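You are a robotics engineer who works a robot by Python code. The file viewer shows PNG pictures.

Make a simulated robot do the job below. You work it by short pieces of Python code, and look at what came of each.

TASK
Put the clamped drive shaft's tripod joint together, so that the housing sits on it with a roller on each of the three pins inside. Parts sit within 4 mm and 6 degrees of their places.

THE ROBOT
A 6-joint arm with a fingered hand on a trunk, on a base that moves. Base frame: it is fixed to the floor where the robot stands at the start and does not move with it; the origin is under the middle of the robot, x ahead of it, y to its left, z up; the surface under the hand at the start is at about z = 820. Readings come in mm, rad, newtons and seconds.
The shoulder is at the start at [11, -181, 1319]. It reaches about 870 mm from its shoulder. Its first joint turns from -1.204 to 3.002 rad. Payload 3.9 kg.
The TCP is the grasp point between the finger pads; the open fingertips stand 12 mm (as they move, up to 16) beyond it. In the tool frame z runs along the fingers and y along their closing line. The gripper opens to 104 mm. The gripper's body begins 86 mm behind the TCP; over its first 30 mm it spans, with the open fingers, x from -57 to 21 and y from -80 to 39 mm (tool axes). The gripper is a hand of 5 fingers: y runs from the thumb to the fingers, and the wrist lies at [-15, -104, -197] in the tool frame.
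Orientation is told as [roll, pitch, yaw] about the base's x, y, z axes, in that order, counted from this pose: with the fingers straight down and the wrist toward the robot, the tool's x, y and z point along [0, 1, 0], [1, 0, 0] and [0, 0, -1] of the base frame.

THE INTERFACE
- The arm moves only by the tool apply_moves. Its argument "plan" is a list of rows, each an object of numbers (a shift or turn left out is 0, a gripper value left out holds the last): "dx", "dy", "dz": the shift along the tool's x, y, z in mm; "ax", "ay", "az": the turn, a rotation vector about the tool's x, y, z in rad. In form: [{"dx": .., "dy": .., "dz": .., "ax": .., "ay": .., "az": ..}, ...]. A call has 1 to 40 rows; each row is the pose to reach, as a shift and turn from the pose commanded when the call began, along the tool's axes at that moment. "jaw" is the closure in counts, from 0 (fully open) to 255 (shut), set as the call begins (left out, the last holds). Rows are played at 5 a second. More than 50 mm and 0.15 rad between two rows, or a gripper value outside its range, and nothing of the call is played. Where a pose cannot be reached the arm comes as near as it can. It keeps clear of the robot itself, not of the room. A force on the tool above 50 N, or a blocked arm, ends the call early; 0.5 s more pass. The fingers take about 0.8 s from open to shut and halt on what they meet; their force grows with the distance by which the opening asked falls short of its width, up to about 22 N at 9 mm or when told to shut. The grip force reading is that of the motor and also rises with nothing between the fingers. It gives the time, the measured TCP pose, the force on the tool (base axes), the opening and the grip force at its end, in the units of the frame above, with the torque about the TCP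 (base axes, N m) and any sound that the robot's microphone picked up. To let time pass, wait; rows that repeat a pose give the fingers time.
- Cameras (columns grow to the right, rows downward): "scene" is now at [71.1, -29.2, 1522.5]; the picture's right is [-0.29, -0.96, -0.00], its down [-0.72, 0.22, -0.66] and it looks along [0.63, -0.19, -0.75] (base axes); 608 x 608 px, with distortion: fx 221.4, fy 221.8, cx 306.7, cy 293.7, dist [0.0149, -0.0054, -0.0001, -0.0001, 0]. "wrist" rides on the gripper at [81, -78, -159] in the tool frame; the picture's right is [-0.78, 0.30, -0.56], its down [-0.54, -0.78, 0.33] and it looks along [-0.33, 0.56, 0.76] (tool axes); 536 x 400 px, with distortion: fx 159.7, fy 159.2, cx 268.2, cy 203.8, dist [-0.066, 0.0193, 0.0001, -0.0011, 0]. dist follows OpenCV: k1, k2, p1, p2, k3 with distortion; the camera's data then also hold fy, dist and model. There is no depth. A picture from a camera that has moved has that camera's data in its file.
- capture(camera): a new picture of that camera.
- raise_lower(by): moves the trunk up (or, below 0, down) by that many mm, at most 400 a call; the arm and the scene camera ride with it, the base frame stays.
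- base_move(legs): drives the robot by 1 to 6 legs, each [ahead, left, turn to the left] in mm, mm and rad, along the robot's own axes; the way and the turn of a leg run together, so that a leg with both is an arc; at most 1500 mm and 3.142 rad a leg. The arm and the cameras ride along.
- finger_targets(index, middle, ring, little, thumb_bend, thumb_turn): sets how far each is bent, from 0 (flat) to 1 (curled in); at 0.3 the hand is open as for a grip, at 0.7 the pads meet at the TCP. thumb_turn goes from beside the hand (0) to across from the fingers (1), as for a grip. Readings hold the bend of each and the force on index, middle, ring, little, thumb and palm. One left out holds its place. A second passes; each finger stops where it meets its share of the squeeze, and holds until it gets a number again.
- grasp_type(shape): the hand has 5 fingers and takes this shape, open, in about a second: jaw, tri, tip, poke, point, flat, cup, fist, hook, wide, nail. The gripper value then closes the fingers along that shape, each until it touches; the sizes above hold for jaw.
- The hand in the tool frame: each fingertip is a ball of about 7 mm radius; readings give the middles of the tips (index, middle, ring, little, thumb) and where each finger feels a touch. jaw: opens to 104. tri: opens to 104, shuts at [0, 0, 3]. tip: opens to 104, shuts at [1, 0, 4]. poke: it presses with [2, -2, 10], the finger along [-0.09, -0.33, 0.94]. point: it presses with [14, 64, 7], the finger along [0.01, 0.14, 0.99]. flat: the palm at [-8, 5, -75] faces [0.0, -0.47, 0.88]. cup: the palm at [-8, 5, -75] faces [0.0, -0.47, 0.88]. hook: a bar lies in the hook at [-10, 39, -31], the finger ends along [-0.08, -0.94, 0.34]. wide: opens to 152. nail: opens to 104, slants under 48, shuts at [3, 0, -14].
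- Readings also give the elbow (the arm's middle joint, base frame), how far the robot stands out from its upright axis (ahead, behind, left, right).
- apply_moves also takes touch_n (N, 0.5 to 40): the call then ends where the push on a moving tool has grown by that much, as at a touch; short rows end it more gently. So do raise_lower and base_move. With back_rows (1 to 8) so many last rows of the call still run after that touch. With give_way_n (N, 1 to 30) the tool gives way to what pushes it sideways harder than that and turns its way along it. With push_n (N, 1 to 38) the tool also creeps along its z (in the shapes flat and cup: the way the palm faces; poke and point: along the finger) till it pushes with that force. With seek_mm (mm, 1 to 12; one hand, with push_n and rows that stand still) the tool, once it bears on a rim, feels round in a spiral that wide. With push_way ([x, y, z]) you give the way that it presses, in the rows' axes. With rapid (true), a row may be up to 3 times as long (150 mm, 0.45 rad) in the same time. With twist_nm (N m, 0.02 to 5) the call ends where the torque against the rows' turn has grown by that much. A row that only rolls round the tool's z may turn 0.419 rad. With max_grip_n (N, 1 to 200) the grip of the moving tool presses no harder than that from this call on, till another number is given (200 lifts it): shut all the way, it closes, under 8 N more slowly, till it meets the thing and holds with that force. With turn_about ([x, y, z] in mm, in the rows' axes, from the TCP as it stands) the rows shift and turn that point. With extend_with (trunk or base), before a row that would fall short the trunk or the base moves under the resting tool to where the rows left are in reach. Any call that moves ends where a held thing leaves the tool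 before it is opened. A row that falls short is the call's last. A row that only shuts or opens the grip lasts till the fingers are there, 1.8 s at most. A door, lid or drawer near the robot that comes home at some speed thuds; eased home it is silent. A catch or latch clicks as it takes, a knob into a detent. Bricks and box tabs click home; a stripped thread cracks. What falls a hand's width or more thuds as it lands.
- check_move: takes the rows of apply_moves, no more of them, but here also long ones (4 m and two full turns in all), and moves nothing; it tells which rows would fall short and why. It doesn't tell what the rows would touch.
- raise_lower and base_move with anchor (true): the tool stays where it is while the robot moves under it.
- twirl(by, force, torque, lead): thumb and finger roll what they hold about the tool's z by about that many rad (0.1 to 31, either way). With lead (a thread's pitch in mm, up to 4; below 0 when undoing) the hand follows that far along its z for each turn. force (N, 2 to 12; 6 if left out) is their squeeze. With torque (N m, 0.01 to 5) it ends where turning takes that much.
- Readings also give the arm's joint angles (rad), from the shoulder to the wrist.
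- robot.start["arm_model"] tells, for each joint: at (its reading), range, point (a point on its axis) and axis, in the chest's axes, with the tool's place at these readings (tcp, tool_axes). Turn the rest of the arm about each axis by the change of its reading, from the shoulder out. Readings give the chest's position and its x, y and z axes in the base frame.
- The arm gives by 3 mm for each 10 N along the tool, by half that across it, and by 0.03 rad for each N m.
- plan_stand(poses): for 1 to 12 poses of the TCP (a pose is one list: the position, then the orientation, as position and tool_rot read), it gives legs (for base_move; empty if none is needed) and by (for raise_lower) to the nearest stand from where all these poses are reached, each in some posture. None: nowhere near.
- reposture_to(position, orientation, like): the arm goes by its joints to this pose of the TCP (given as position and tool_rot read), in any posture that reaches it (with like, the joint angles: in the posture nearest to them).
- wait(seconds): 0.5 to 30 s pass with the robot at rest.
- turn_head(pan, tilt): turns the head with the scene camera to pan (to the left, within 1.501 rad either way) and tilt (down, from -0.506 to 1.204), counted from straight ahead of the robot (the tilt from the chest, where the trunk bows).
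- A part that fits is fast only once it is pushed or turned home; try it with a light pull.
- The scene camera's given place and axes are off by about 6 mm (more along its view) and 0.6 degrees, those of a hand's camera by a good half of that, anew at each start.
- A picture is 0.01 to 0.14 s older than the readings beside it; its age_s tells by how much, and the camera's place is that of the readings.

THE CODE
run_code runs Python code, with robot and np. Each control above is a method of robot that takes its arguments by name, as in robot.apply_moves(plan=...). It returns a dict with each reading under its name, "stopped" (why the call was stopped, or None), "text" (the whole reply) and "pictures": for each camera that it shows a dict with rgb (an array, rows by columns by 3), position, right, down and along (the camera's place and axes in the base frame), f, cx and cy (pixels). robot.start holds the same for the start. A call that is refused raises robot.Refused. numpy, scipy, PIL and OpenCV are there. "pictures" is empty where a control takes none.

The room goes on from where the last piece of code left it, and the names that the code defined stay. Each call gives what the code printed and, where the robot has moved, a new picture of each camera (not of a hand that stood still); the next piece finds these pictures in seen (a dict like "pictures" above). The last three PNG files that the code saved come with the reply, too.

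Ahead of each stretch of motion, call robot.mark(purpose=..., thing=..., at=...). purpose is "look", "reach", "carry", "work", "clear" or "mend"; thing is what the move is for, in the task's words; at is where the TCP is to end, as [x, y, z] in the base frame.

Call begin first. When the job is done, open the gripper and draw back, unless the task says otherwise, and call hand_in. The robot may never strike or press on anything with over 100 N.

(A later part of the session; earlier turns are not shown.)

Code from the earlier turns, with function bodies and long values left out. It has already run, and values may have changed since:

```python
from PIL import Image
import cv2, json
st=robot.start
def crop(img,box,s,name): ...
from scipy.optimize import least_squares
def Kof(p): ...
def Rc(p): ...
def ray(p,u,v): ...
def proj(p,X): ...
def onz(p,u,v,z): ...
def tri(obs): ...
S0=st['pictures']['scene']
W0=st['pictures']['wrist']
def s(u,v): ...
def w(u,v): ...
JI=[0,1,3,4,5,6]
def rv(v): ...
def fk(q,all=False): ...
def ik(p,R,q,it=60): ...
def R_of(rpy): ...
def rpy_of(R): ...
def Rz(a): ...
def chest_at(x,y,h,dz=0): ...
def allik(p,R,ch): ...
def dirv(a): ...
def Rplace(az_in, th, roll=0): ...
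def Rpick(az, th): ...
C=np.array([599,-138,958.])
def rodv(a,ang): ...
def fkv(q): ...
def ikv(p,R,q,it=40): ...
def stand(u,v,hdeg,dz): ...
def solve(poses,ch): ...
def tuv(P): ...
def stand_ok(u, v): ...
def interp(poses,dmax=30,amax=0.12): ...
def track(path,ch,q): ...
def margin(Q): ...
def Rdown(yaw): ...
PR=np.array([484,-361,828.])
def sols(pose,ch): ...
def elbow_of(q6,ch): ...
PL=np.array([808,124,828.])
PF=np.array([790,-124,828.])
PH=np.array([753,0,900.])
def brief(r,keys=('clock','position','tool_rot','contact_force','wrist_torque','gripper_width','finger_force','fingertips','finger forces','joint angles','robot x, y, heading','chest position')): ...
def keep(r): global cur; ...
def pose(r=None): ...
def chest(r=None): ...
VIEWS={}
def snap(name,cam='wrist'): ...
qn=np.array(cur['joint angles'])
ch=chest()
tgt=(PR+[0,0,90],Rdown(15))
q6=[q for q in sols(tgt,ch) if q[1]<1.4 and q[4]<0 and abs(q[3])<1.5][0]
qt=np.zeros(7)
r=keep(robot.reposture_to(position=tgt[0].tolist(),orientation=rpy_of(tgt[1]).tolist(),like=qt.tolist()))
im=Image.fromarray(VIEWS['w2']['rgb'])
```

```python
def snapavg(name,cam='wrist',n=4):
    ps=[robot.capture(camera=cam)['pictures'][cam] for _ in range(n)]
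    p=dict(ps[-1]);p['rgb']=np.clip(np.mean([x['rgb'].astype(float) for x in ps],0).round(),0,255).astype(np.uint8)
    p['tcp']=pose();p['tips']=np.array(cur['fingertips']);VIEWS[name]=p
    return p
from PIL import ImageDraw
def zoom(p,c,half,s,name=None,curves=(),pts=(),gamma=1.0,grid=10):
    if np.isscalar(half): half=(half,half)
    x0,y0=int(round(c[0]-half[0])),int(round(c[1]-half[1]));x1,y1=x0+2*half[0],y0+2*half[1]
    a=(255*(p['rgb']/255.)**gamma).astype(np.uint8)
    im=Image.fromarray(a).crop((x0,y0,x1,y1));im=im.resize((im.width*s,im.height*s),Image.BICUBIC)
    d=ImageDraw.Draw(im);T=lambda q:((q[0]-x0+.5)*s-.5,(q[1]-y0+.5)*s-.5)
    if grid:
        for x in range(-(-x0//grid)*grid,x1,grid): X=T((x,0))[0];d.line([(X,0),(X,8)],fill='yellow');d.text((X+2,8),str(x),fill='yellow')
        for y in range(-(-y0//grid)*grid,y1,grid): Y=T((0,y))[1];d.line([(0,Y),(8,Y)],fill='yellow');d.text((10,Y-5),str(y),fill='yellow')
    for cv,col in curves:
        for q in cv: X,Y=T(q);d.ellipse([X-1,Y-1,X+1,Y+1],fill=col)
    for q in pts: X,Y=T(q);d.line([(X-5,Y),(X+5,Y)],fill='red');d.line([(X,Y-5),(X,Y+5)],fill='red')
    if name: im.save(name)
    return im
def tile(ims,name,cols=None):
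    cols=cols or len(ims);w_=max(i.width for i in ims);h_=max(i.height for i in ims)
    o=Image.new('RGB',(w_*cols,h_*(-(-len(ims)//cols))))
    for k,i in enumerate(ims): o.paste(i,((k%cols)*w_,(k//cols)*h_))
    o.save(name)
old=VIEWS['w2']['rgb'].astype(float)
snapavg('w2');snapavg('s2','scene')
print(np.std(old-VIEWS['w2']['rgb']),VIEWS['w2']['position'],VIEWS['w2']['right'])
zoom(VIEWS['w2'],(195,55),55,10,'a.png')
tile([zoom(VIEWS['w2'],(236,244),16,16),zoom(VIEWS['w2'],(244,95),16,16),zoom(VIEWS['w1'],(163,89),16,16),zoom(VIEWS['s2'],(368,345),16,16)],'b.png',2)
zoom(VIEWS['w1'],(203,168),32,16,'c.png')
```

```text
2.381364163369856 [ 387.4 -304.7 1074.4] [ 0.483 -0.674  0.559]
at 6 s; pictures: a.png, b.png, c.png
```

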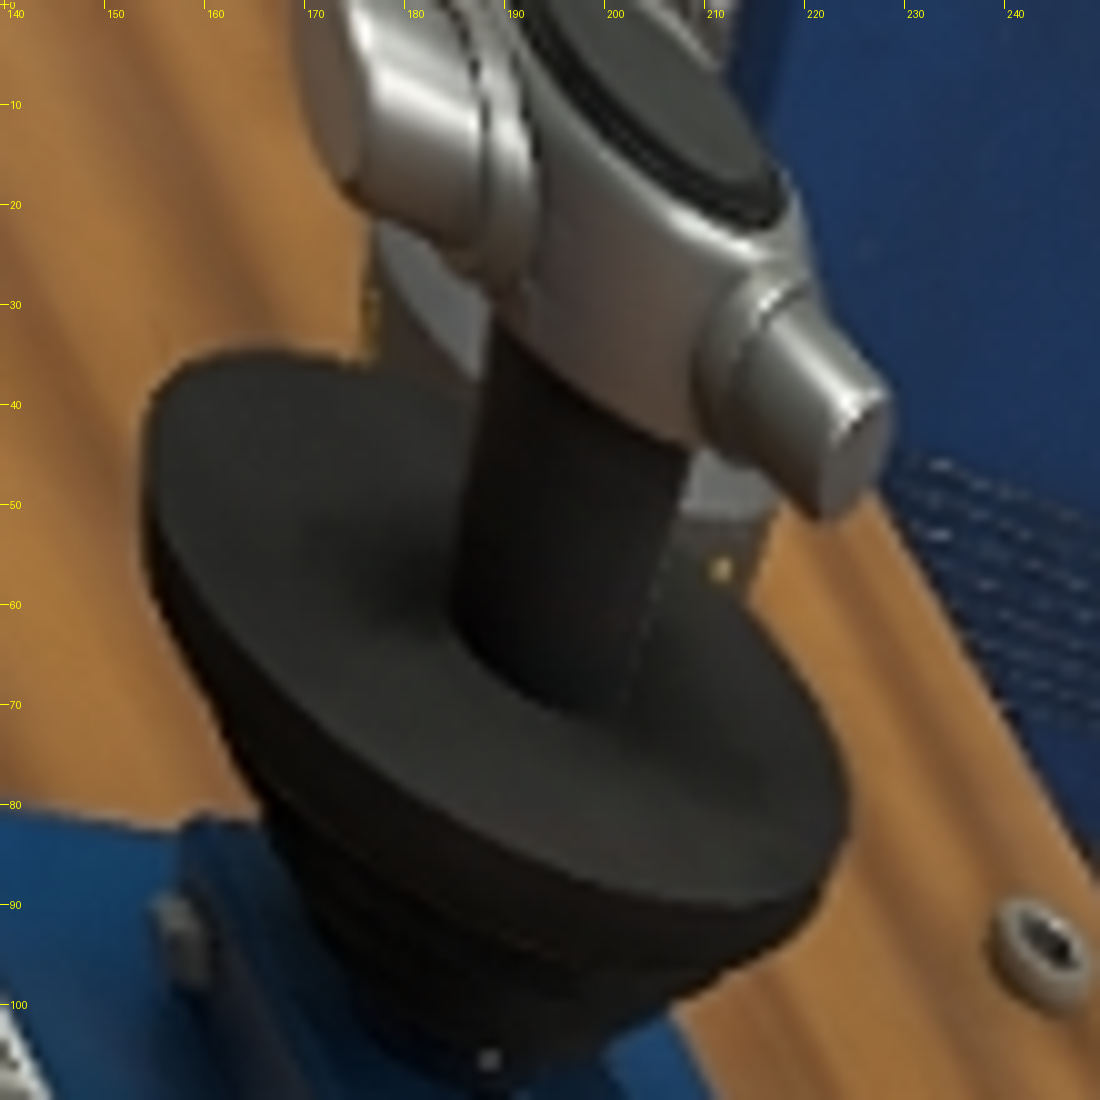

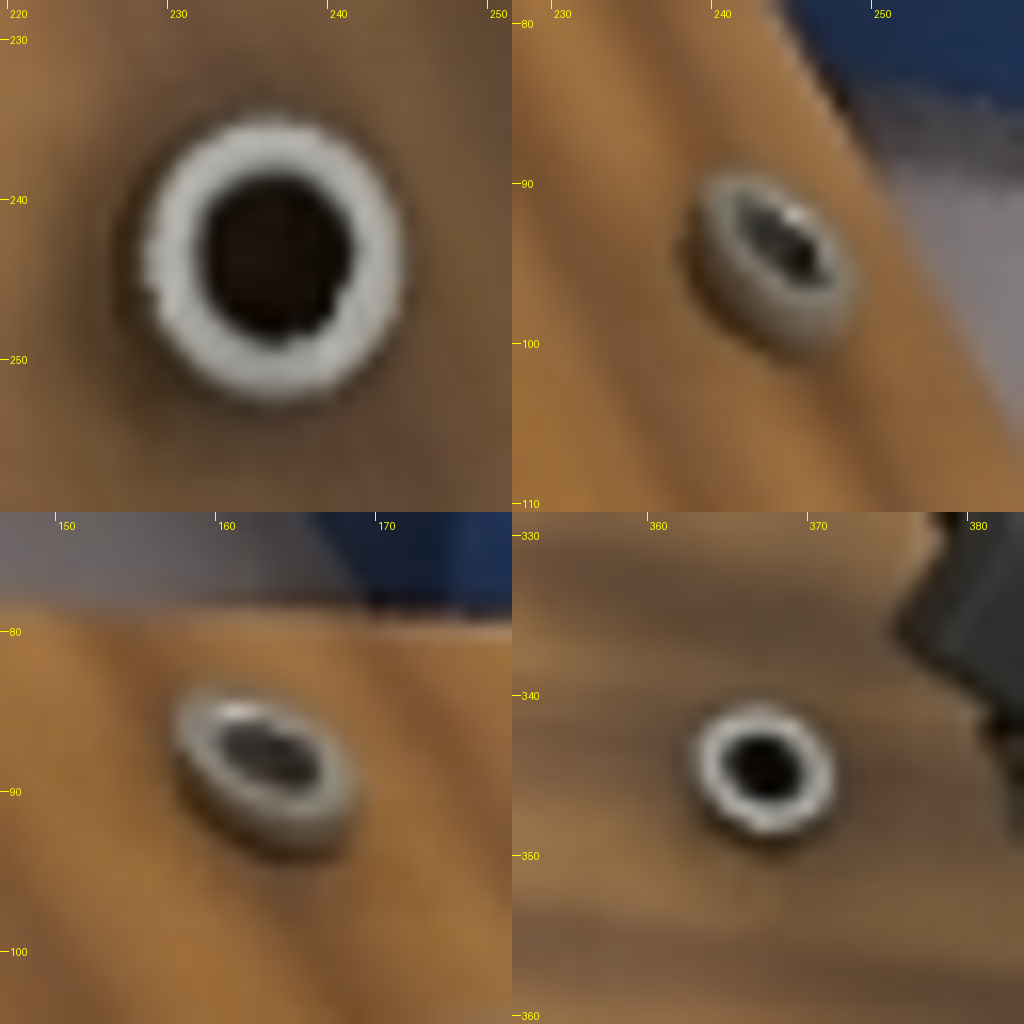

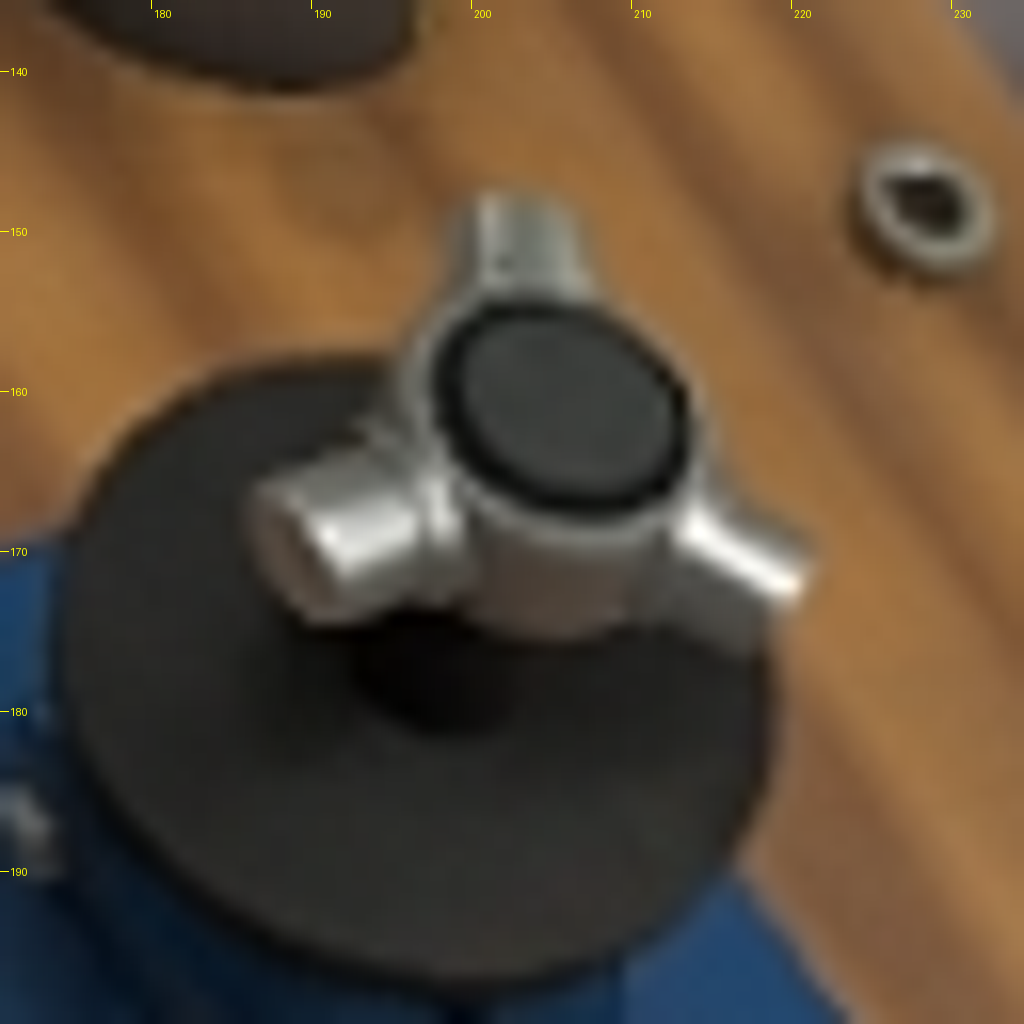

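```python
CAL={'w':np.zeros(6),'s':np.zeros(6)};DV={}
def corrected(name,cal=None,dv=None):
    p=VIEWS[name];c=(CAL if cal is None else cal)[name[0]]+((DV if dv is None else dv).get(name,0))
    R=Rc(p);q=dict(p);q['position']=p['position']+R.T@c[:3];R2=rv(c[3:]/1000).T@R
    q['right'],q['down'],q['along']=R2;return q
def ortho(p,X,half,step,e1=np.array([1.,0,0]),e2=np.array([0,1.,0])):
    g=np.arange(-half,half+1e-6,step);A,B=np.meshgrid(g,g)
    uv=proj(p,X+A.reshape(-1,1)*e1+B.reshape(-1,1)*e2).astype(np.float32)
    return cv2.remap(p['rgb'],uv[:,0].reshape(A.shape),uv[:,1].reshape(A.shape),cv2.INTER_CUBIC)
OBS={}
def add(f,**kw):
    OBS.setdefault(f,{}).update({k:np.array(v,float) for k,v in kw.items()})
a0=lambda u,v:(150+u/5-.4,60+v/5-.4);b0=lambda u,v:(200+u/6-.42,245+v/6-.42)
a1=lambda u,v:(130+u/5-.4,70+v/5-.4);b1=lambda u,v:(205+u/6-.42,270+v/6-.42);a2=lambda u,v:(u/3-.33,v/3-.33)
add('bnl',w0=a0(153,509),s0=b0(458,473),w1=a1(91,567),s1=b1(434,463),w2=a2(377,245))
add('bnr',w0=a0(319,701),s0=b0(668,479),w1=a1(267,798),s1=b1(659,486),w2=a2(481,457))
add('bfr',w0=a0(462,598),s0=b0(670,330),w1=a1(468,671),s1=b1(677,311),w2=a2(678,432))
add('rR',w0=a0(575,895),s1=b1(977,452),w2=(236.7,243.7))
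add('rF',s0=b0(483,191),w1=(228.3,148.3),s1=b1(489,136),w2=(244.2,93.7))
add('rL',w0=a0(144,94),s0=b0(141,253),w1=(163.4,87.8),s1=b1(127,183))
add('st1',w0=a0(205,743),s0=b0(636,568),w1=a1(120,846),s1=b1(617,585),w2=a2(332,457))
add('st2',w0=a0(325,790),s0=b0(729,526),w1=a1(265,906),s1=b1(723,545),w2=a2(456,545))
add('ring',w0=a0(198,852),s0=b0(704,630),w1=a1(88,987),s1=b1(686,664),w2=a2(246,554))
add('top',w0=a0(437,379),s0=b0(556,233),w1=(205.9,160.3),s1=b1(548,221))
add('stem',w0=a0(308,130),s0=b0(297,170),w1=a1(313,141),s1=b1(286,120))
PTS={f:tri([(corrected(v),*o) for v,o in ob.items()])[0] for f,ob in OBS.items()}
def BA(verbose=True,sp=0.3,sr=1.0,extra=None):
    fs=list(OBS);vs=sorted({v for f in fs for v in OBS[f]})
    x0=np.r_[CAL['w'],CAL['s'],np.concatenate([DV.get(v,np.zeros(6)) for v in vs]),np.concatenate([PTS[f] for f in fs])]
    idx={v:[i for i,f in enumerate(fs) if v in OBS[f]] for v in vs};ob={v:np.array([OBS[fs[i]][v] for i in idx[v]]) for v in vs}
    def un(x):
        return {'w':x[:6],'s':x[6:12]},{v:x[12+6*i:18+6*i] for i,v in enumerate(vs)},x[12+6*len(vs):].reshape(-1,3)
    def res(x):
        cal,dv,P=un(x);o=[cal['w']/[3,3,3,4,4,4],cal['s']/[5,5,8,7,7,7]]
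        for v in vs:
            o.append(dv[v]/[sp,sp,sp,sr,sr,sr]);o.append((proj(corrected(v,cal,dv),P[idx[v]])-ob[v]).ravel()/0.2)
        return np.concatenate(o)
    s=least_squares(res,x0,loss='soft_l1',f_scale=2,x_scale='jac');cal,dv,P=un(s.x)
    CAL.update(cal);DV.update(dv);PTS.update({f:P[i] for i,f in enumerate(fs)})
    sd=np.sqrt(np.diag(np.linalg.inv(s.jac.T@s.jac)));Ps=un(sd)[2]
    if verbose:
        print('cal',CAL,'sd',sd[:12].round(1))
        for i,f in enumerate(fs): print(f,PTS[f].round(1),Ps[i].round(1),{v:float(np.linalg.norm(proj(corrected(v),PTS[f])[0]-o).round(2)) for v,o in OBS[f].items()})
BA()
HALF={'bnl':7,'bnr':7,'bfr':7,'rR':14,'rF':13,'rL':13,'st1':12,'st2':14,'ring':36,'top':13,'stem':9}
tile([Image.fromarray(ortho(corrected(v),PTS[f],HALF[f]*1.3,HALF[f]*1.3/50)) for v in ('w0','w1','w2','s0','s1') for f in HALF],'a.png',len(HALF))
```

```text
cal {'w': array([-0.478, -2.684, -0.012, -3.066,  7.165, -8.562]), 's': array([ 4.318, -1.499,  9.461, -0.755,  1.328,  9.153])} sd [2.4 2.6 2.7 2.7 3.8 4.1 3.1 3.2 3.5 3.6 3.5 4.3]
bnl [545.5 -60.9 831.8] [2.4 2.5 3.3] {'w0': 0.11, 's0': 0.22, 'w1': 0.37, 's1': 0.1, 'w2': 0.26}
bnr [ 503.8 -181.5  830.3] [2.4 2.5 3.2] {'w0': 0.02, 's0': 0.15, 'w1': 0.22, 's1': 0.07, 'w2': 0.07}
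bfr [ 614.7 -220.4  830.9] [2.4 2.5 3.4] {'w0': 0.1, 's0': 0.08, 'w1': 0.04, 's1': 0.12, 'w2': 0.02}
rR [ 487.4 -366.   823.6] [2.7 2.6 5.3] {'w0': 0.1, 's1': 0.11, 'w2': 0.1}
rF [ 786.3 -130.9  827.2] [2.7 2.6 3.7] {'s0': 0.17, 'w1': 0.18, 's1': 0.1, 'w2': 0.03}
rL [800.5 113.7 827.4] [3.5 3.1 4.2] {'w0': 0.01, 's0': 0.04, 'w1': 0.09, 's1': 0.11}
st1 [ 457.8 -147.   817.9] [2.4 2.6 3.2] {'w0': 0.16, 's0': 0.05, 'w1': 0.17, 's1': 0.23, 'w2': 0.1}
st2 [ 467.2 -209.1  819.3] [2.4 2.5 3.3] {'w0': 0.07, 's0': 0.04, 'w1': 0.19, 's1': 0.04, 'w2': 0.11}
ring [ 408.3 -172.5  820.5] [2.5 2.6 3.2] {'w0': 0.16, 's0': 0.42, 'w1': 0.5, 's1': 0.12, 'w2': 0.23}
top [ 580.2 -140.5  985.8] [2.6 2.3 3.4] {'w0': 0.15, 's0': 0.27, 'w1': 0.09, 's1': 0.31}
stem [736.   -8.1 930. ] [3.  2.6 3.7] {'w0': 0.07, 's0': 0.1, 'w1': 0.09, 's1': 0.26}
at 6 s; pictures: a.png
```

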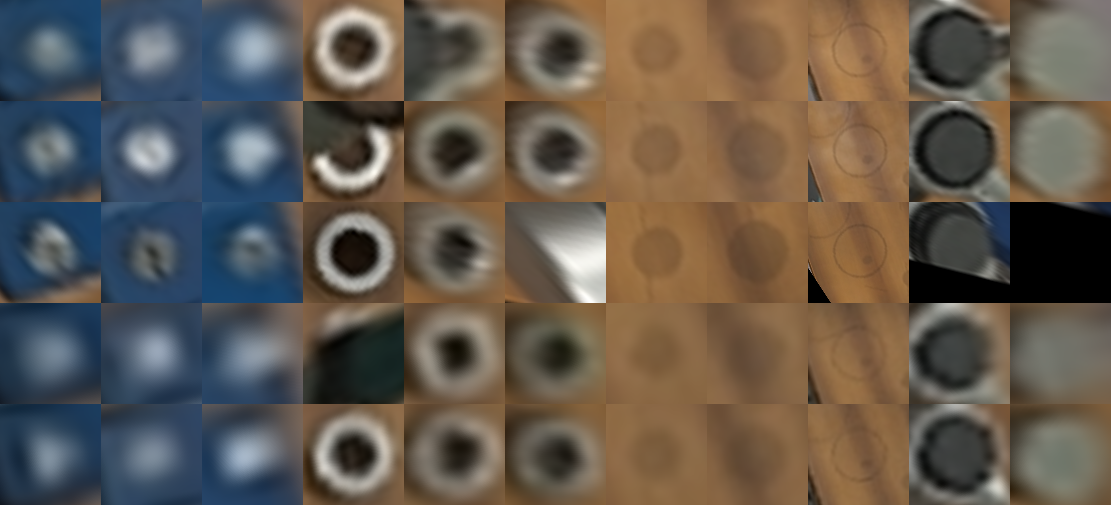

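```python
def rows_for(path,ref=None):
    p0,R0=ref or pose();rows=[]
    for p,R in path:
        d=R0.T@(np.array(p)-p0);a=cv2.Rodrigues(R0.T@R)[0].ravel()
        rows.append(dict(dx=float(d[0]),dy=float(d[1]),dz=float(d[2]),ax=float(a[0]),ay=float(a[1]),az=float(a[2])))
    return rows
def run(path,hold=0,show=True,**kw):
    path=list(path)+[path[-1]]*hold
    r=keep(robot.apply_moves(plan=rows_for(path),**kw))
    if show: brief(r)
    return r
def go(*wps,dmax=30,amax=0.11,**kw):
    return run(interp([pose()]+list(wps),dmax,amax),**kw)
def circ(c,n,r,k=40):
    n=np.array(n,float);n/=np.linalg.norm(n);a=np.cross(n,[0.3,0.5,0.81]);a/=np.linalg.norm(a);b=np.cross(n,a)
    t=np.linspace(0,2*np.pi,k,endpoint=False)[:,None];return c+r*(np.cos(t)*a+np.sin(t)*b)
def tipcurves(name):
    p=corrected(name);P,R=p['tcp'];o=[]
    for i in (0,1,4):
        c=P+R@p['tips'][i];o.append((proj(p,circ(c,c-p['position'],7)),'cyan'))
    return o
r=go((np.array([487.4,-366,862]),Rdown(15)),dmax=20,jaw=125)
p=snapavg('w3')
zoom(corrected('w3'),(262,235),45,12,'a.png',curves=tipcurves('w3')+[(proj(corrected('w3'),circ(np.r_[PTS['rR'][:2],828],[0,0,1],14.5)),'red')])
zoom(corrected('w2'),(262,240),60,9,'b.png',curves=tipcurves('w2'))
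```

```text
stopped: None | clock: 8.0 | position: [486.0, -363.7, 861.6] | tool_rot: [0.002, -0.001, 0.267] | contact_force: [0.1, 0.1, -0.3] | wrist_torque: [-0.02, 0.0, 0.04] | gripper_width: 51.4 | finger_force: 0.1 | fingertips: [[9.1, 33.3, 4.5], [-9.1, 33.4, 4.3], [-24.5, -7.3, -56.8], [-36.8, -8.4, -61.9], [0.2, -33.8, 2.9]] | finger forces: [0.0, 0.0, 0.1, 0.0, 0.0, 0.1] | joint angles: [-0.321, 0.651, 0.0, 2.059, 0.534, -1.0, 0.127] | robot x, y, heading: [92.5, -53.4, 0.083] | chest position: [61.4, -63.3, 1319.3]
at 8 s; pictures: scene, wrist, a.png, b.png
```

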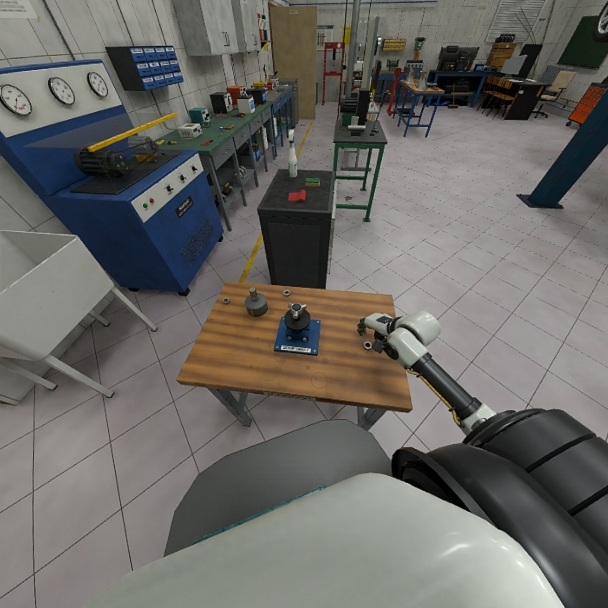

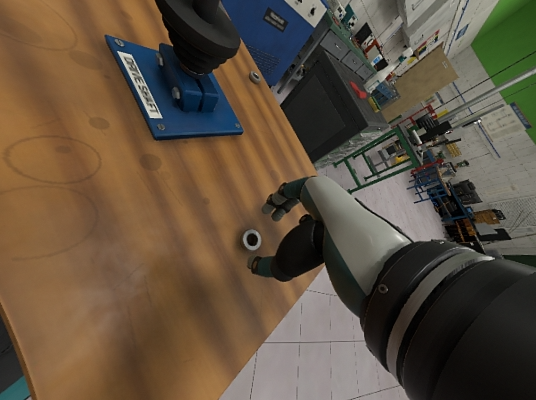

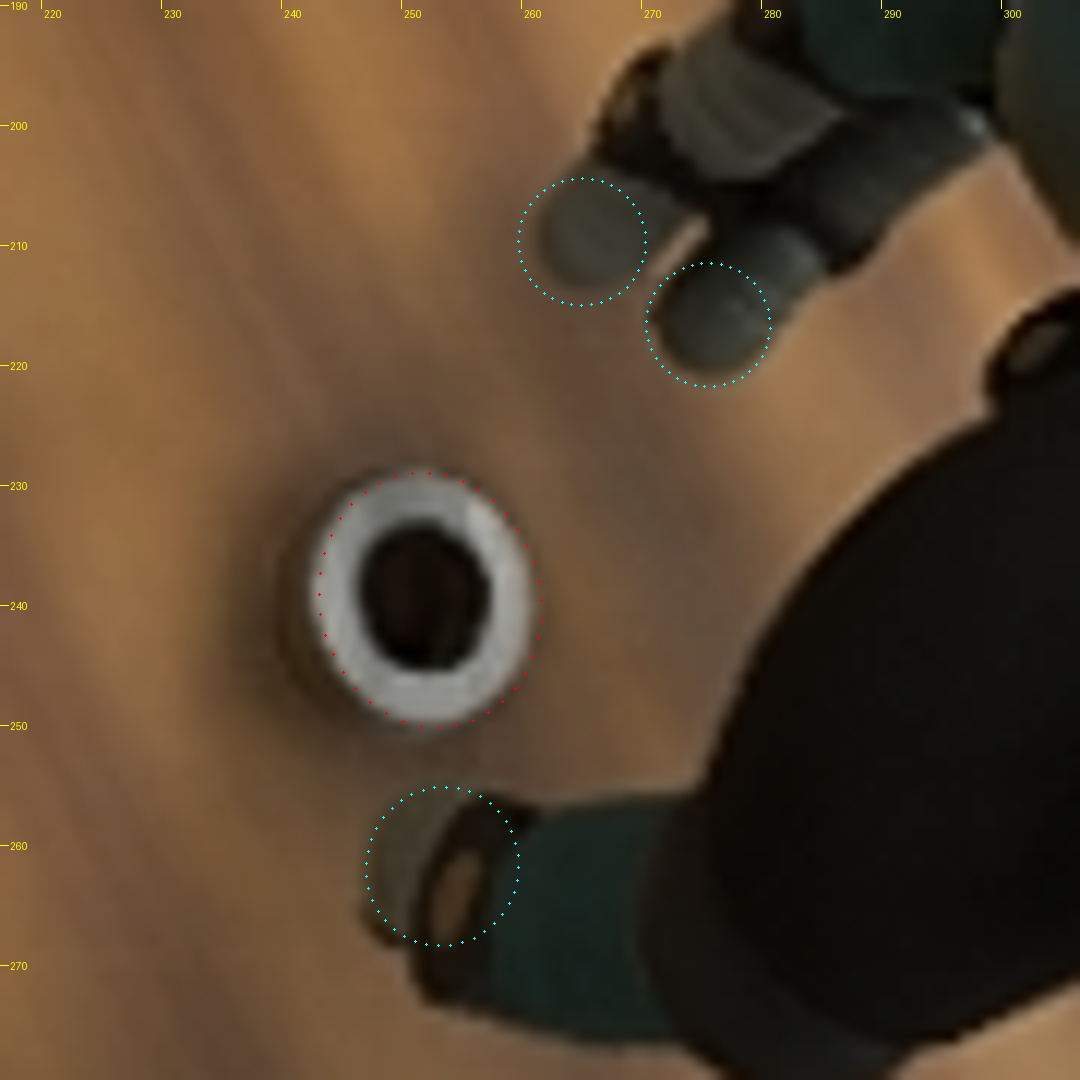

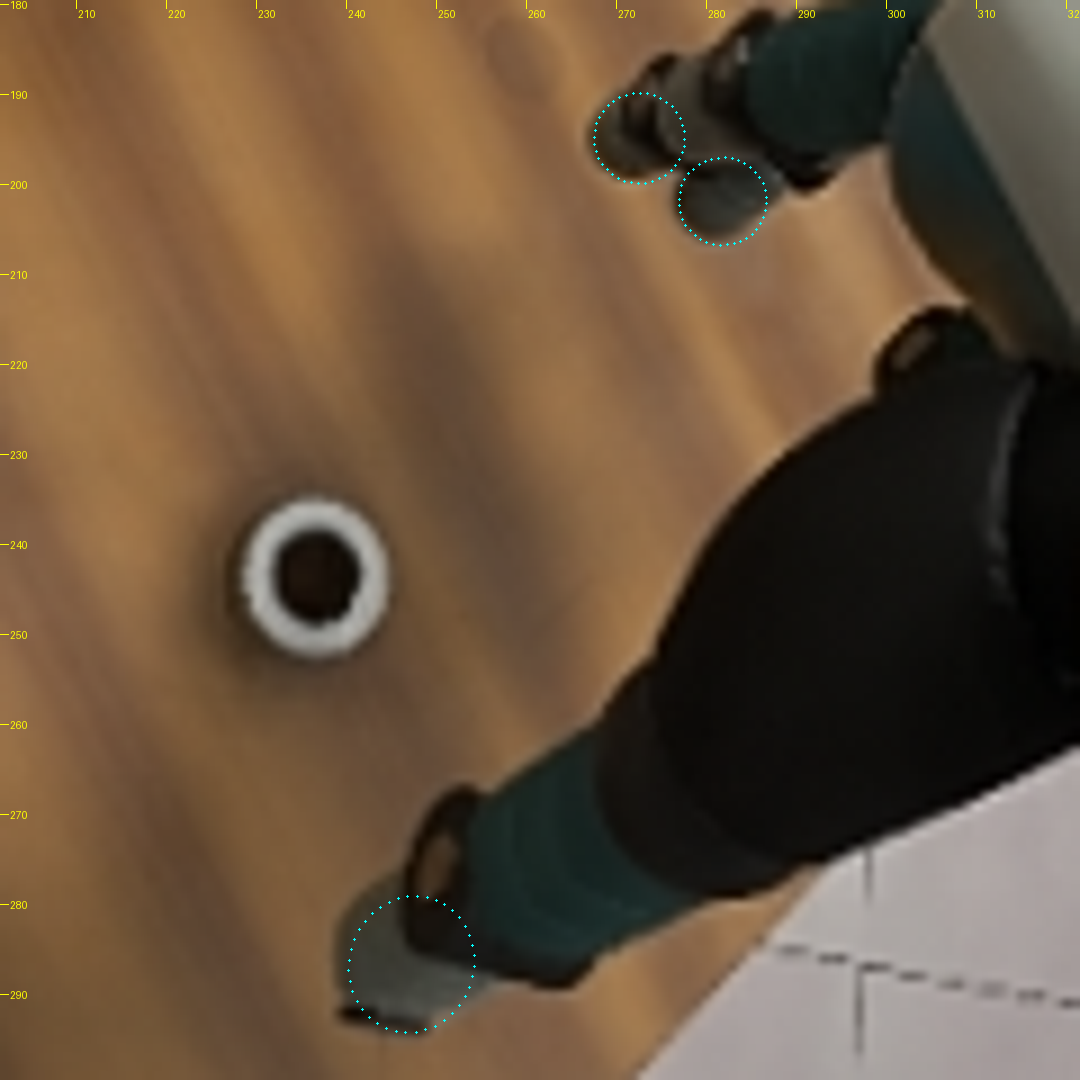

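```python
def gray(a): return cv2.cvtColor(a,cv2.COLOR_RGB2GRAY).astype(np.float32)
def refine(f,v,ref,half=None,chan=None):
    half=half or HALF[f];step=half/20
    A=ortho(corrected(ref),PTS[f],half,step);B=ortho(corrected(v),PTS[f],half*1.5,step)
    m=cv2.matchTemplate(gray(B),gray(A),cv2.TM_CCOEFF_NORMED);j,i=np.unravel_index(m.argmax(),m.shape)
    if not(0<i<m.shape[1]-1 and 0<j<m.shape[0]-1): return None,0
    di=0.5*(m[j,i-1]-m[j,i+1])/(m[j,i-1]-2*m[j,i]+m[j,i+1]);dj=0.5*(m[j-1,i]-m[j+1,i])/(m[j-1,i]-2*m[j,i]+m[j+1,i])
    d=np.array([i+di-(m.shape[1]-1)/2,j+dj-(m.shape[0]-1)/2,0])*step
    return proj(corrected(v),PTS[f]+d)[0],m.max()
add('rR',w3=(251.8,239.3));PTS['rR'][2]=828
for f in ('bnl','bnr','bfr','st1','st2','ring','rF'):
    uv,sc=refine(f,'w3','w2');print(f,uv,sc,proj(corrected('w3'),PTS[f]))
    if sc>0.7: add(f,w3=uv)
for f in ('st1','st2','ring'):
    for v in ('w0','w1'):
        uv,sc=refine(f,v,'w2');print(f,v,uv,OBS[f][v],sc)
        if sc>0.7: add(f,**{v:uv})
BA()
ims=[]
for v,f in (('w3','rR'),('w3','rF'),('w2','rF'),('w1','rL')):
    p=corrected(v);c=PTS[f]
    ims.append(zoom(p,proj(p,c)[0],16,16,gamma=0.7,curves=[(proj(p,circ(c,[0,0,1],14.5)),'red'),(proj(p,circ(c,[0,0,1],8)),'red'),(proj(p,circ(c-[0,0,10],[0,0,1],14.5)),'cyan')]))
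tile(ims,'a.png',2)
```

```text
bnl [118.536  41.986] 0.91324216 [[118.308  43.346]]
bnr [160.903 126.874] 0.8534353 [[160.895 128.098]]
bfr [237.007 125.133] 0.8653635 [[236.575 125.497]]
st1 [ 98.836 122.842] 0.97330153 [[ 99.155 124.298]]
st2 [150.465 161.683] 0.98895556 [[150.179 162.313]]
ring None 0 [[ 57.977 159.651]]
rF [255.142  75.503] 0.9197662 [[254.577  76.075]]
st1 w0 [190.672 208.219] [190.6 208.2] 0.93460995
st1 w1 [153.634 239.144] [153.6 238.8] 0.93983227
st2 w0 [214.64  218.014] [214.6 217.6] 0.9527382
st2 w1 [182.719 251.101] [182.6 250.8] 0.9605303
ring w0 [187.984 230.569] [189.2 230. ] 0.7659661
ring w1 [146.089 267.311] [147.2 267. ] 0.6909368
cal {'w': array([-1.148, -4.321, -0.025, -1.5  ,  7.211, -8.515]), 's': array([ 2.86 , -1.713,  9.948,  0.18 ,  0.987,  9.445])} sd [2.4 2.7 2.7 2.4 3.3 3.9 3.1 3.3 3.4 3.4 3.4 4.1]
bnl [546.1 -59.5 833.7] [2.4 2.5 3.1] {'w0': 0.03, 's0': 0.21, 'w1': 0.34, 's1': 0.14, 'w2': 0.13, 'w3': 0.06}
bnr [ 504.4 -179.8  832.4] [2.4 2.5 3.1] {'w0': 0.15, 's0': 0.17, 'w1': 0.26, 's1': 0.08, 'w2': 0.23, 'w3': 0.14}
bfr [ 615.6 -218.5  832.1] [2.4 2.5 3.2] {'w0': 0.19, 's0': 0.08, 'w1': 0.07, 's1': 0.18, 'w2': 0.11, 'w3': 0.1}
rR [ 487.8 -363.5  826.4] [2.7 2.6 4.4] {'w0': 0.07, 's1': 0.19, 'w2': 0.06, 'w3': 0.12}
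rF [ 786.1 -129.3  829.5] [2.6 2.6 3.4] {'s0': 0.17, 'w1': 0.25, 's1': 0.09, 'w2': 0.06, 'w3': 0.12}
rL [800.2 114.6 829.7] [3.5 3.  4.1] {'w0': 0.03, 's0': 0.04, 'w1': 0.07, 's1': 0.1}
st1 [ 458.5 -145.7  820.4] [2.4 2.5 3.1] {'w0': 0.01, 's0': 0.08, 'w1': 0.07, 's1': 0.18, 'w2': 0.25, 'w3': 0.12}
st2 [ 467.9 -207.7  821.1] [2.4 2.5 3.1] {'w0': 0.11, 's0': 0.12, 'w1': 0.21, 's1': 0.09, 'w2': 0.16, 'w3': 0.08}
ring [ 409.2 -170.3  820.8] [2.5 2.6 3.1] {'w0': 0.73, 's0': 0.21, 'w1': 0.8, 's1': 0.37, 'w2': 0.12}
top [ 580.4 -138.9  987.4] [2.7 2.3 3.4] {'w0': 0.16, 's0': 0.28, 'w1': 0.09, 's1': 0.31}
stem [735.9  -6.8 931.8] [3.  2.6 3.6] {'w0': 0.08, 's0': 0.12, 'w1': 0.08, 's1': 0.25}
at 8 s; pictures: a.png
```

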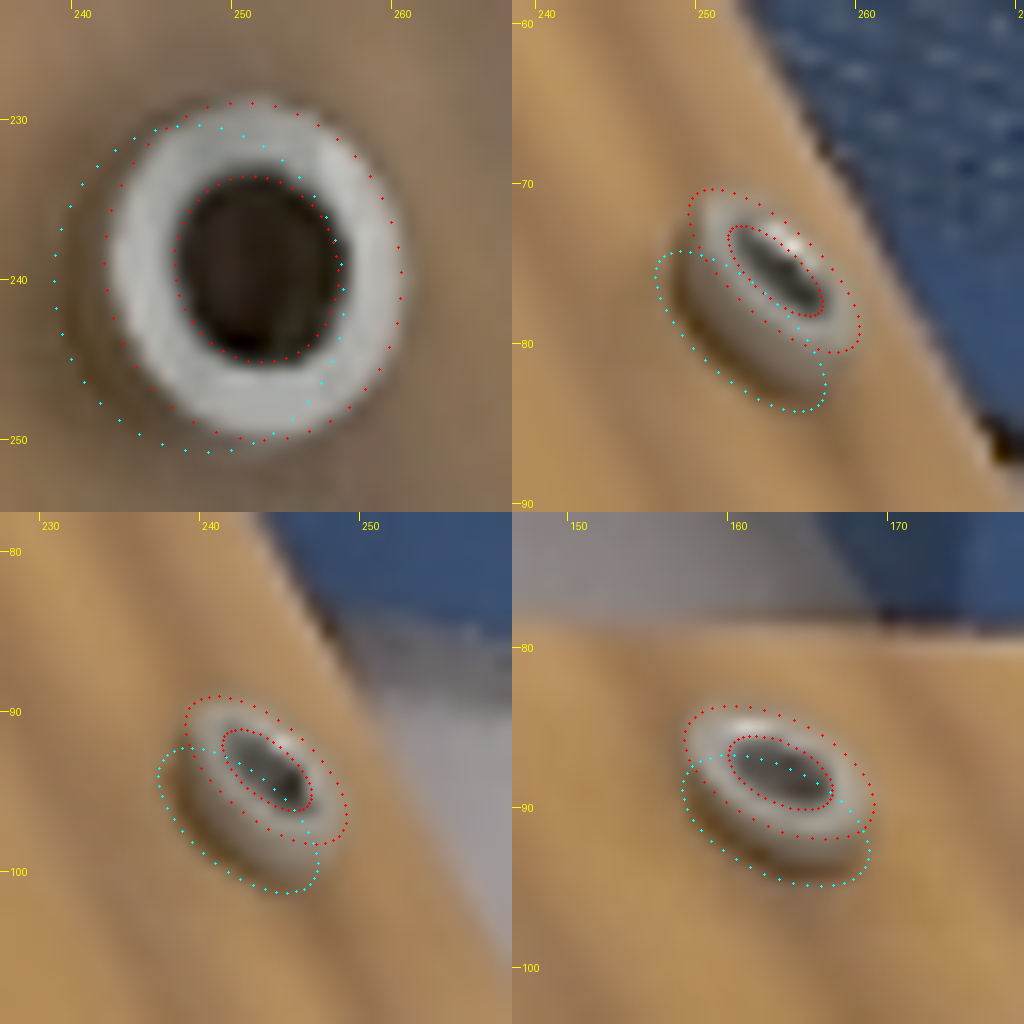

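```python
TIPOBS=[('w3',0,(265.4,209.2)),('w3',1,(275.6,216.2)),('w2',0,(271.5,194.6)),('w2',1,(281.5,201.3)),('w2',4,(246.3,286.2))]
del OBS['ring']
PLANES=[(['st1','st2'],0.0),(['rR','rF','rL'],10.0)]
def BA(verbose=True,sp=0.3,sr=1.0):
    fs=list(OBS);vs=sorted({v for f in fs for v in OBS[f]})
    x0=np.r_[CAL['w'],CAL['s'],np.concatenate([DV.get(v,np.zeros(6)) for v in vs]),np.concatenate([PTS[f] for f in fs])]
    idx={v:[i for i,f in enumerate(fs) if v in OBS[f]] for v in vs};ob={v:np.array([OBS[fs[i]][v] for i in idx[v]]) for v in vs}
    def un(x):
        return {'w':x[:6],'s':x[6:12]},{v:x[12+6*i:18+6*i] for i,v in enumerate(vs)},x[12+6*len(vs):].reshape(-1,3)
    def res(x):
        cal,dv,P=un(x);o=[cal['w']/[3,3,3,5,5,5],cal['s']/[5,5,8,7,7,7]]
        for v in vs:
            o.append(dv[v]/[sp,sp,sp,sr,sr,sr]);o.append((proj(corrected(v,cal,dv),P[idx[v]])-ob[v]).ravel()/0.2)
        for v,i,uv in TIPOBS:
            p=corrected(v,cal,{});T,R=p['tcp'];o.append((proj(p,T+R@p['tips'][i])[0]-uv)/0.7)
        z=lambda f:P[fs.index(f),2]
        o.append([(z('st1')-z('st2'))/0.2,(z('rR')-z('rF'))/0.3,(z('rL')-z('rF'))/0.3,(z('rF')-z('st1')-10)/1.0,(z('bnl')-z('bnr'))/0.2,(z('bfr')-z('bnr'))/0.2,(z('st1')-ZT[0])/ZT[1]])
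        return np.concatenate(o)
    s=least_squares(res,x0,loss='soft_l1',f_scale=2,x_scale='jac');cal,dv,P=un(s.x)
    CAL.update(cal);DV.update(dv);PTS.update({f:P[i] for i,f in enumerate(fs)})
    sd=np.sqrt(np.diag(np.linalg.inv(s.jac.T@s.jac)));Ps=un(sd)[2]
    if verbose:
        print('cal',CAL,'sd',sd[:12].round(1),'cost',round(s.cost,1))
        for i,f in enumerate(fs): print(f,PTS[f].round(1),Ps[i].round(1),{v:float(np.linalg.norm(proj(corrected(v),PTS[f])[0]-o).round(2)) for v,o in OBS[f].items()})
ZT=[820,4]
BA()
print({k:v.round(1) for k,v in DV.items()})
```

```text
cal {'w': array([ -0.822,  -1.672,   0.452,  -1.039,  10.743, -10.747]), 's': array([ 4.777, -0.037, 10.549,  1.513,  2.355,  6.955])} sd [0.6 0.6 1.3 1.8 2.4 3.2 2.4 2.4 2.2 3.1 3.  3.4] cost 24.6
bnl [545.2 -62.5 832.2] [1.2 0.9 1.3] {'w0': 0.06, 's0': 0.17, 'w1': 0.34, 's1': 0.08, 'w2': 0.14, 'w3': 0.11}
bnr [ 503.3 -183.1  832.1] [0.9 0.7 1.3] {'w0': 0.09, 's0': 0.14, 'w1': 0.35, 's1': 0.03, 'w2': 0.23, 'w3': 0.09}
bfr [ 614.3 -221.6  832.1] [1.  0.8 1.3] {'w0': 0.18, 's0': 0.06, 'w1': 0.11, 's1': 0.16, 'w2': 0.13, 'w3': 0.16}
rR [ 485.8 -365.4  829.1] [0.9 0.8 1.5] {'w0': 0.13, 's1': 0.14, 'w2': 0.03, 'w3': 0.06}
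rF [ 784.9 -132.3  829.1] [1.7 1.2 1.5] {'s0': 0.14, 'w1': 0.21, 's1': 0.08, 'w2': 0.08, 'w3': 0.11}
rL [798.2 111.2 829.1] [2.3 1.6 1.5] {'w0': 0.03, 's0': 0.11, 'w1': 0.1, 's1': 0.1}
st1 [ 457.5 -149.1  819.7] [1.  0.8 1.3] {'w0': 0.14, 's0': 0.13, 'w1': 0.16, 's1': 0.2, 'w2': 0.23, 'w3': 0.04}
st2 [ 467.2 -210.7  819.8] [0.9 0.7 1.3] {'w0': 0.23, 's0': 0.04, 'w1': 0.23, 's1': 0.05, 'w2': 0.21, 'w3': 0.08}
top [ 579.2 -141.5  986.7] [1.5 0.8 1.9] {'w0': 0.11, 's0': 0.29, 'w1': 0.08, 's1': 0.33}
stem [734.3  -9.6 931. ] [2.2 1.4 1.9] {'w0': 0.1, 's0': 0.1, 'w1': 0.1, 's1': 0.23}
{'s0': array([ 0. , -0. ,  0. ,  0.2,  0.2, -0.2]), 's1': array([ 0. ,  0. , -0. , -0.1, -0.2,  0.4]), 'w0': array([ 0. ,  0. ,  0.1, -0.4,  0.4, -0.1]), 'w1': array([ 0.1, -0.1, -0.1,  0.3,  0.1,  0.2]), 'w2': array([-0. , -0.2, -0.2,  0.5, -0.3,  0.4]), 'w3': array([-0.1,  0.2,  0.2, -0.4,  0.1, -0.8])}
at 8 s; pictures: none, as the robot has not moved
```

```python
Rg=Rdown(15)@rv([-0.03,0,0])
r=go((np.array([485.6,-365.4,838]),Rg),dmax=14)
p,R=pose()
r=go((np.array([485.6,-365.4,829]),Rg),dmax=2,touch_n=2.0)
snapavg('w4')
zoom(corrected('w4'),(265,235),40,12,'a.png',curves=tipcurves('w4')+[(proj(corrected('w4'),circ(PTS['rR'],[0,0,1],14)),'red')])
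```

```text
stopped: None | clock: 8.8 | position: [486.9, -364.9, 838.8] | tool_rot: [0.001, -0.026, 0.259] | contact_force: [-0.3, 0.0, -0.7] | wrist_torque: [-0.04, -0.01, 0.02] | gripper_width: 51.4 | finger_force: 0.1 | fingertips: [[9.1, 33.3, 4.5], [-9.1, 33.4, 4.3], [-24.5, -7.3, -56.8], [-36.8, -8.4, -61.9], [0.2, -33.8, 2.9]] | finger forces: [0.0, 0.1, 0.0, 0.0, 0.0, 0.0] | joint angles: [-0.326, 0.599, 0.0, 1.995, 0.513, -0.929, 0.077] | robot x, y, heading: [92.5, -53.4, 0.083] | chest position: [61.3, -63.2, 1319.3]
stopped: stopped in row 5: the force on the tool changed by as much as was asked; the commanded pose now lies on the row's line, as far along as the tool got | clock: 10.5 | position: [483.8, -365.5, 834.9] | tool_rot: [-0.001, -0.031, 0.267] | contact_force: [-0.7, 0.5, 1.0] | wrist_torque: [-0.03, 0.01, 0.0] | gripper_width: 51.7 | finger_force: 0.1 | fingertips: [[9.1, 33.3, 4.5], [-9.1, 33.4, 4.3], [-24.5, -7.3, -56.8], [-36.8, -8.4, -61.9], [-1.2, -34.9, 3.3]] | finger forces: [0.0, 0.1, 0.0, 0.1, 0.5, 0.1] | joint angles: [-0.332, 0.588, 0.0, 1.981, 0.513, -0.906, 0.054] | robot x, y, heading: [92.5, -53.4, 0.083] | chest position: [61.3, -63.2, 1319.3]
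at 10 s; pictures: scene, wrist, a.png
```

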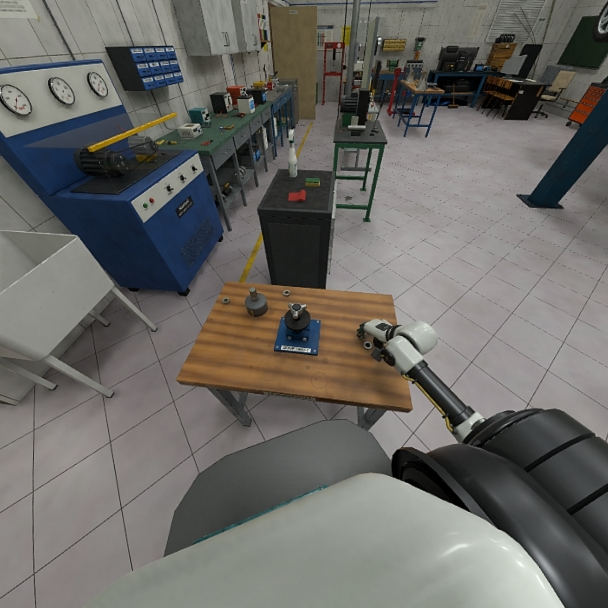

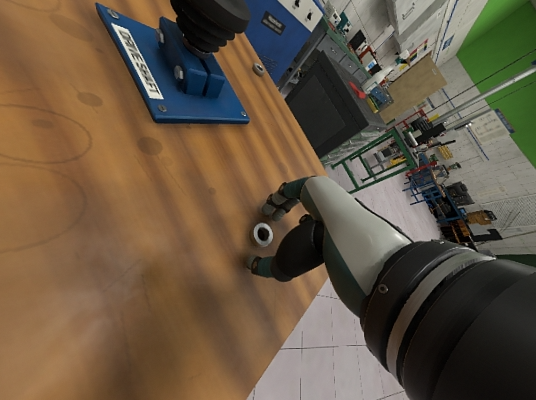

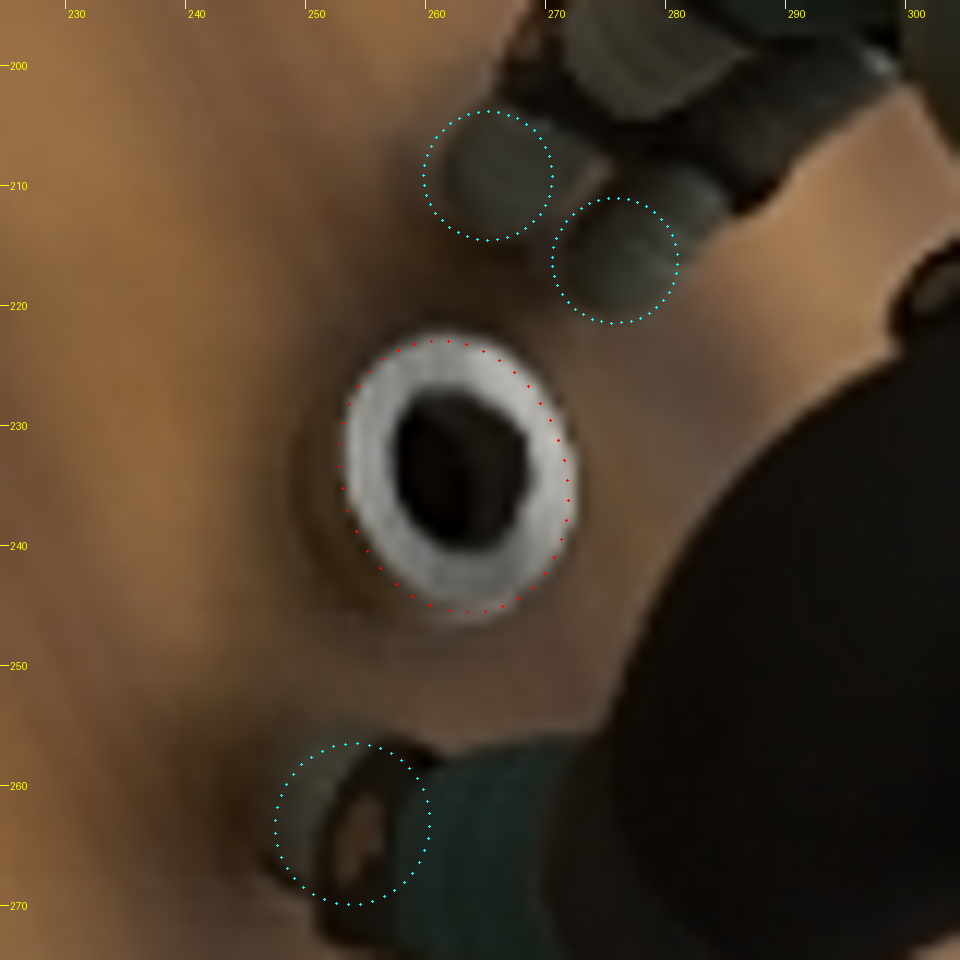

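```python
Rg=Rdown(15)@rv([0.05,0,0])
r=go((np.array([485.4,-365.4,835.5]),Rg),jaw=156,hold=1)
p,R=pose()
r=run([(p+[0,0,-k],R) for k in (1,2,3,4,5)],touch_n=2.5)
snapavg('w5')
zoom(corrected('w5'),(265,235),40,12,'a.png',curves=tipcurves('w5')+[(proj(corrected('w5'),circ(PTS['rR'],[0,0,1],14)),'red')])
print(r['text'])
```

```text
stopped: None | clock: 11.3 | position: [488.0, -365.2, 834.1] | tool_rot: [0.004, 0.05, 0.258] | contact_force: [1.1, 0.1, -0.6] | wrist_torque: [-0.04, -0.01, 0.03] | gripper_width: 39.0 | finger_force: 0.0 | fingertips: [[9.3, 26.9, 3.4], [-9.1, 26.0, 4.3], [-25.3, -6.7, -55.2], [-36.8, -8.4, -61.9], [0.2, -26.6, 2.7]] | finger forces: [0.0, 0.0, 0.1, 0.0, 0.0, 0.1] | joint angles: [-0.265, 0.562, 0.0, 1.969, 0.52, -1.045, 0.042] | robot x, y, heading: [92.5, -53.4, 0.083] | chest position: [61.2, -63.2, 1319.3]
stopped: stopped in row 4: the force on the tool changed by as much as was asked; the commanded pose now lies on the row's line, as far along as the tool got | clock: 12.5 | position: [488.5, -364.9, 833.6] | tool_rot: [0.004, 0.048, 0.258] | contact_force: [-0.8, 0.7, 0.9] | wrist_torque: [0.02, -0.05, 0.01] | gripper_width: 39.0 | finger_force: 0.1 | fingertips: [[9.3, 26.9, 3.4], [-9.0, 27.0, 5.1], [-25.3, -6.7, -55.2], [-37.4, -7.9, -61.9], [-0.9, -28.2, 2.9]] | finger forces: [1.2, 0.0, 0.1, 0.0, 0.0, 0.0] | joint angles: [-0.265, 0.56, 0.0, 1.965, 0.52, -1.044, 0.04] | robot x, y, heading: [92.5, -53.4, 0.083] | chest position: [61.4, -63.1, 1319.3]
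clock: 12.5
position: [488.5, -364.9, 833.6]
tool_rot: [0.004, 0.048, 0.258]
contact_force: [-0.8, 0.7, 0.9]
wrist_torque: [0.02, -0.05, 0.01]
gripper_width: 39.0
finger_force: 0.1
shape: tri
bend: [0.55, 0.55, 0.95, 0.96, 0.56, 1.0]
finger forces: [1.2, 0.0, 0.1, 0.0, 0.0, 0.0]
fingertips: [[9.3, 26.9, 3.4], [-9.0, 27.0, 5.1], [-25.3, -6.7, -55.2], [-37.4, -7.9, -61.9], [-0.9, -28.2, 2.9]]
touch: [[11.5, 28.0, 12.7], -, -, -, -]
joint angles: [-0.265, 0.56, 0.0, 1.965, 0.52, -1.044, 0.04]
elbow: [86.0, -412.4, 1039.2]
joints allow a turn about the tool's z of: [2.269, -1.745]
trunk travel left (down, up): [-421.0, 36.0]
robot x, y, heading: [92.5, -53.4, 0.083]
stands out: [436.0, 320.0, 293.0, 432.0]
chest position: [61.4, -63.1, 1319.3]
chest axes: [[0.9963, 0.0856, -0.004], [-0.0856, 0.9963, 0.0031], [0.0042, -0.0027, 1.0]]
head pan, tilt: [-0.298, 0.845]
stopped in row 4: the force on the tool changed by as much as was asked; the commanded pose now lies on the row's line, as far along as the tool got
at 13 s; pictures: scene, wrist, a.png
```

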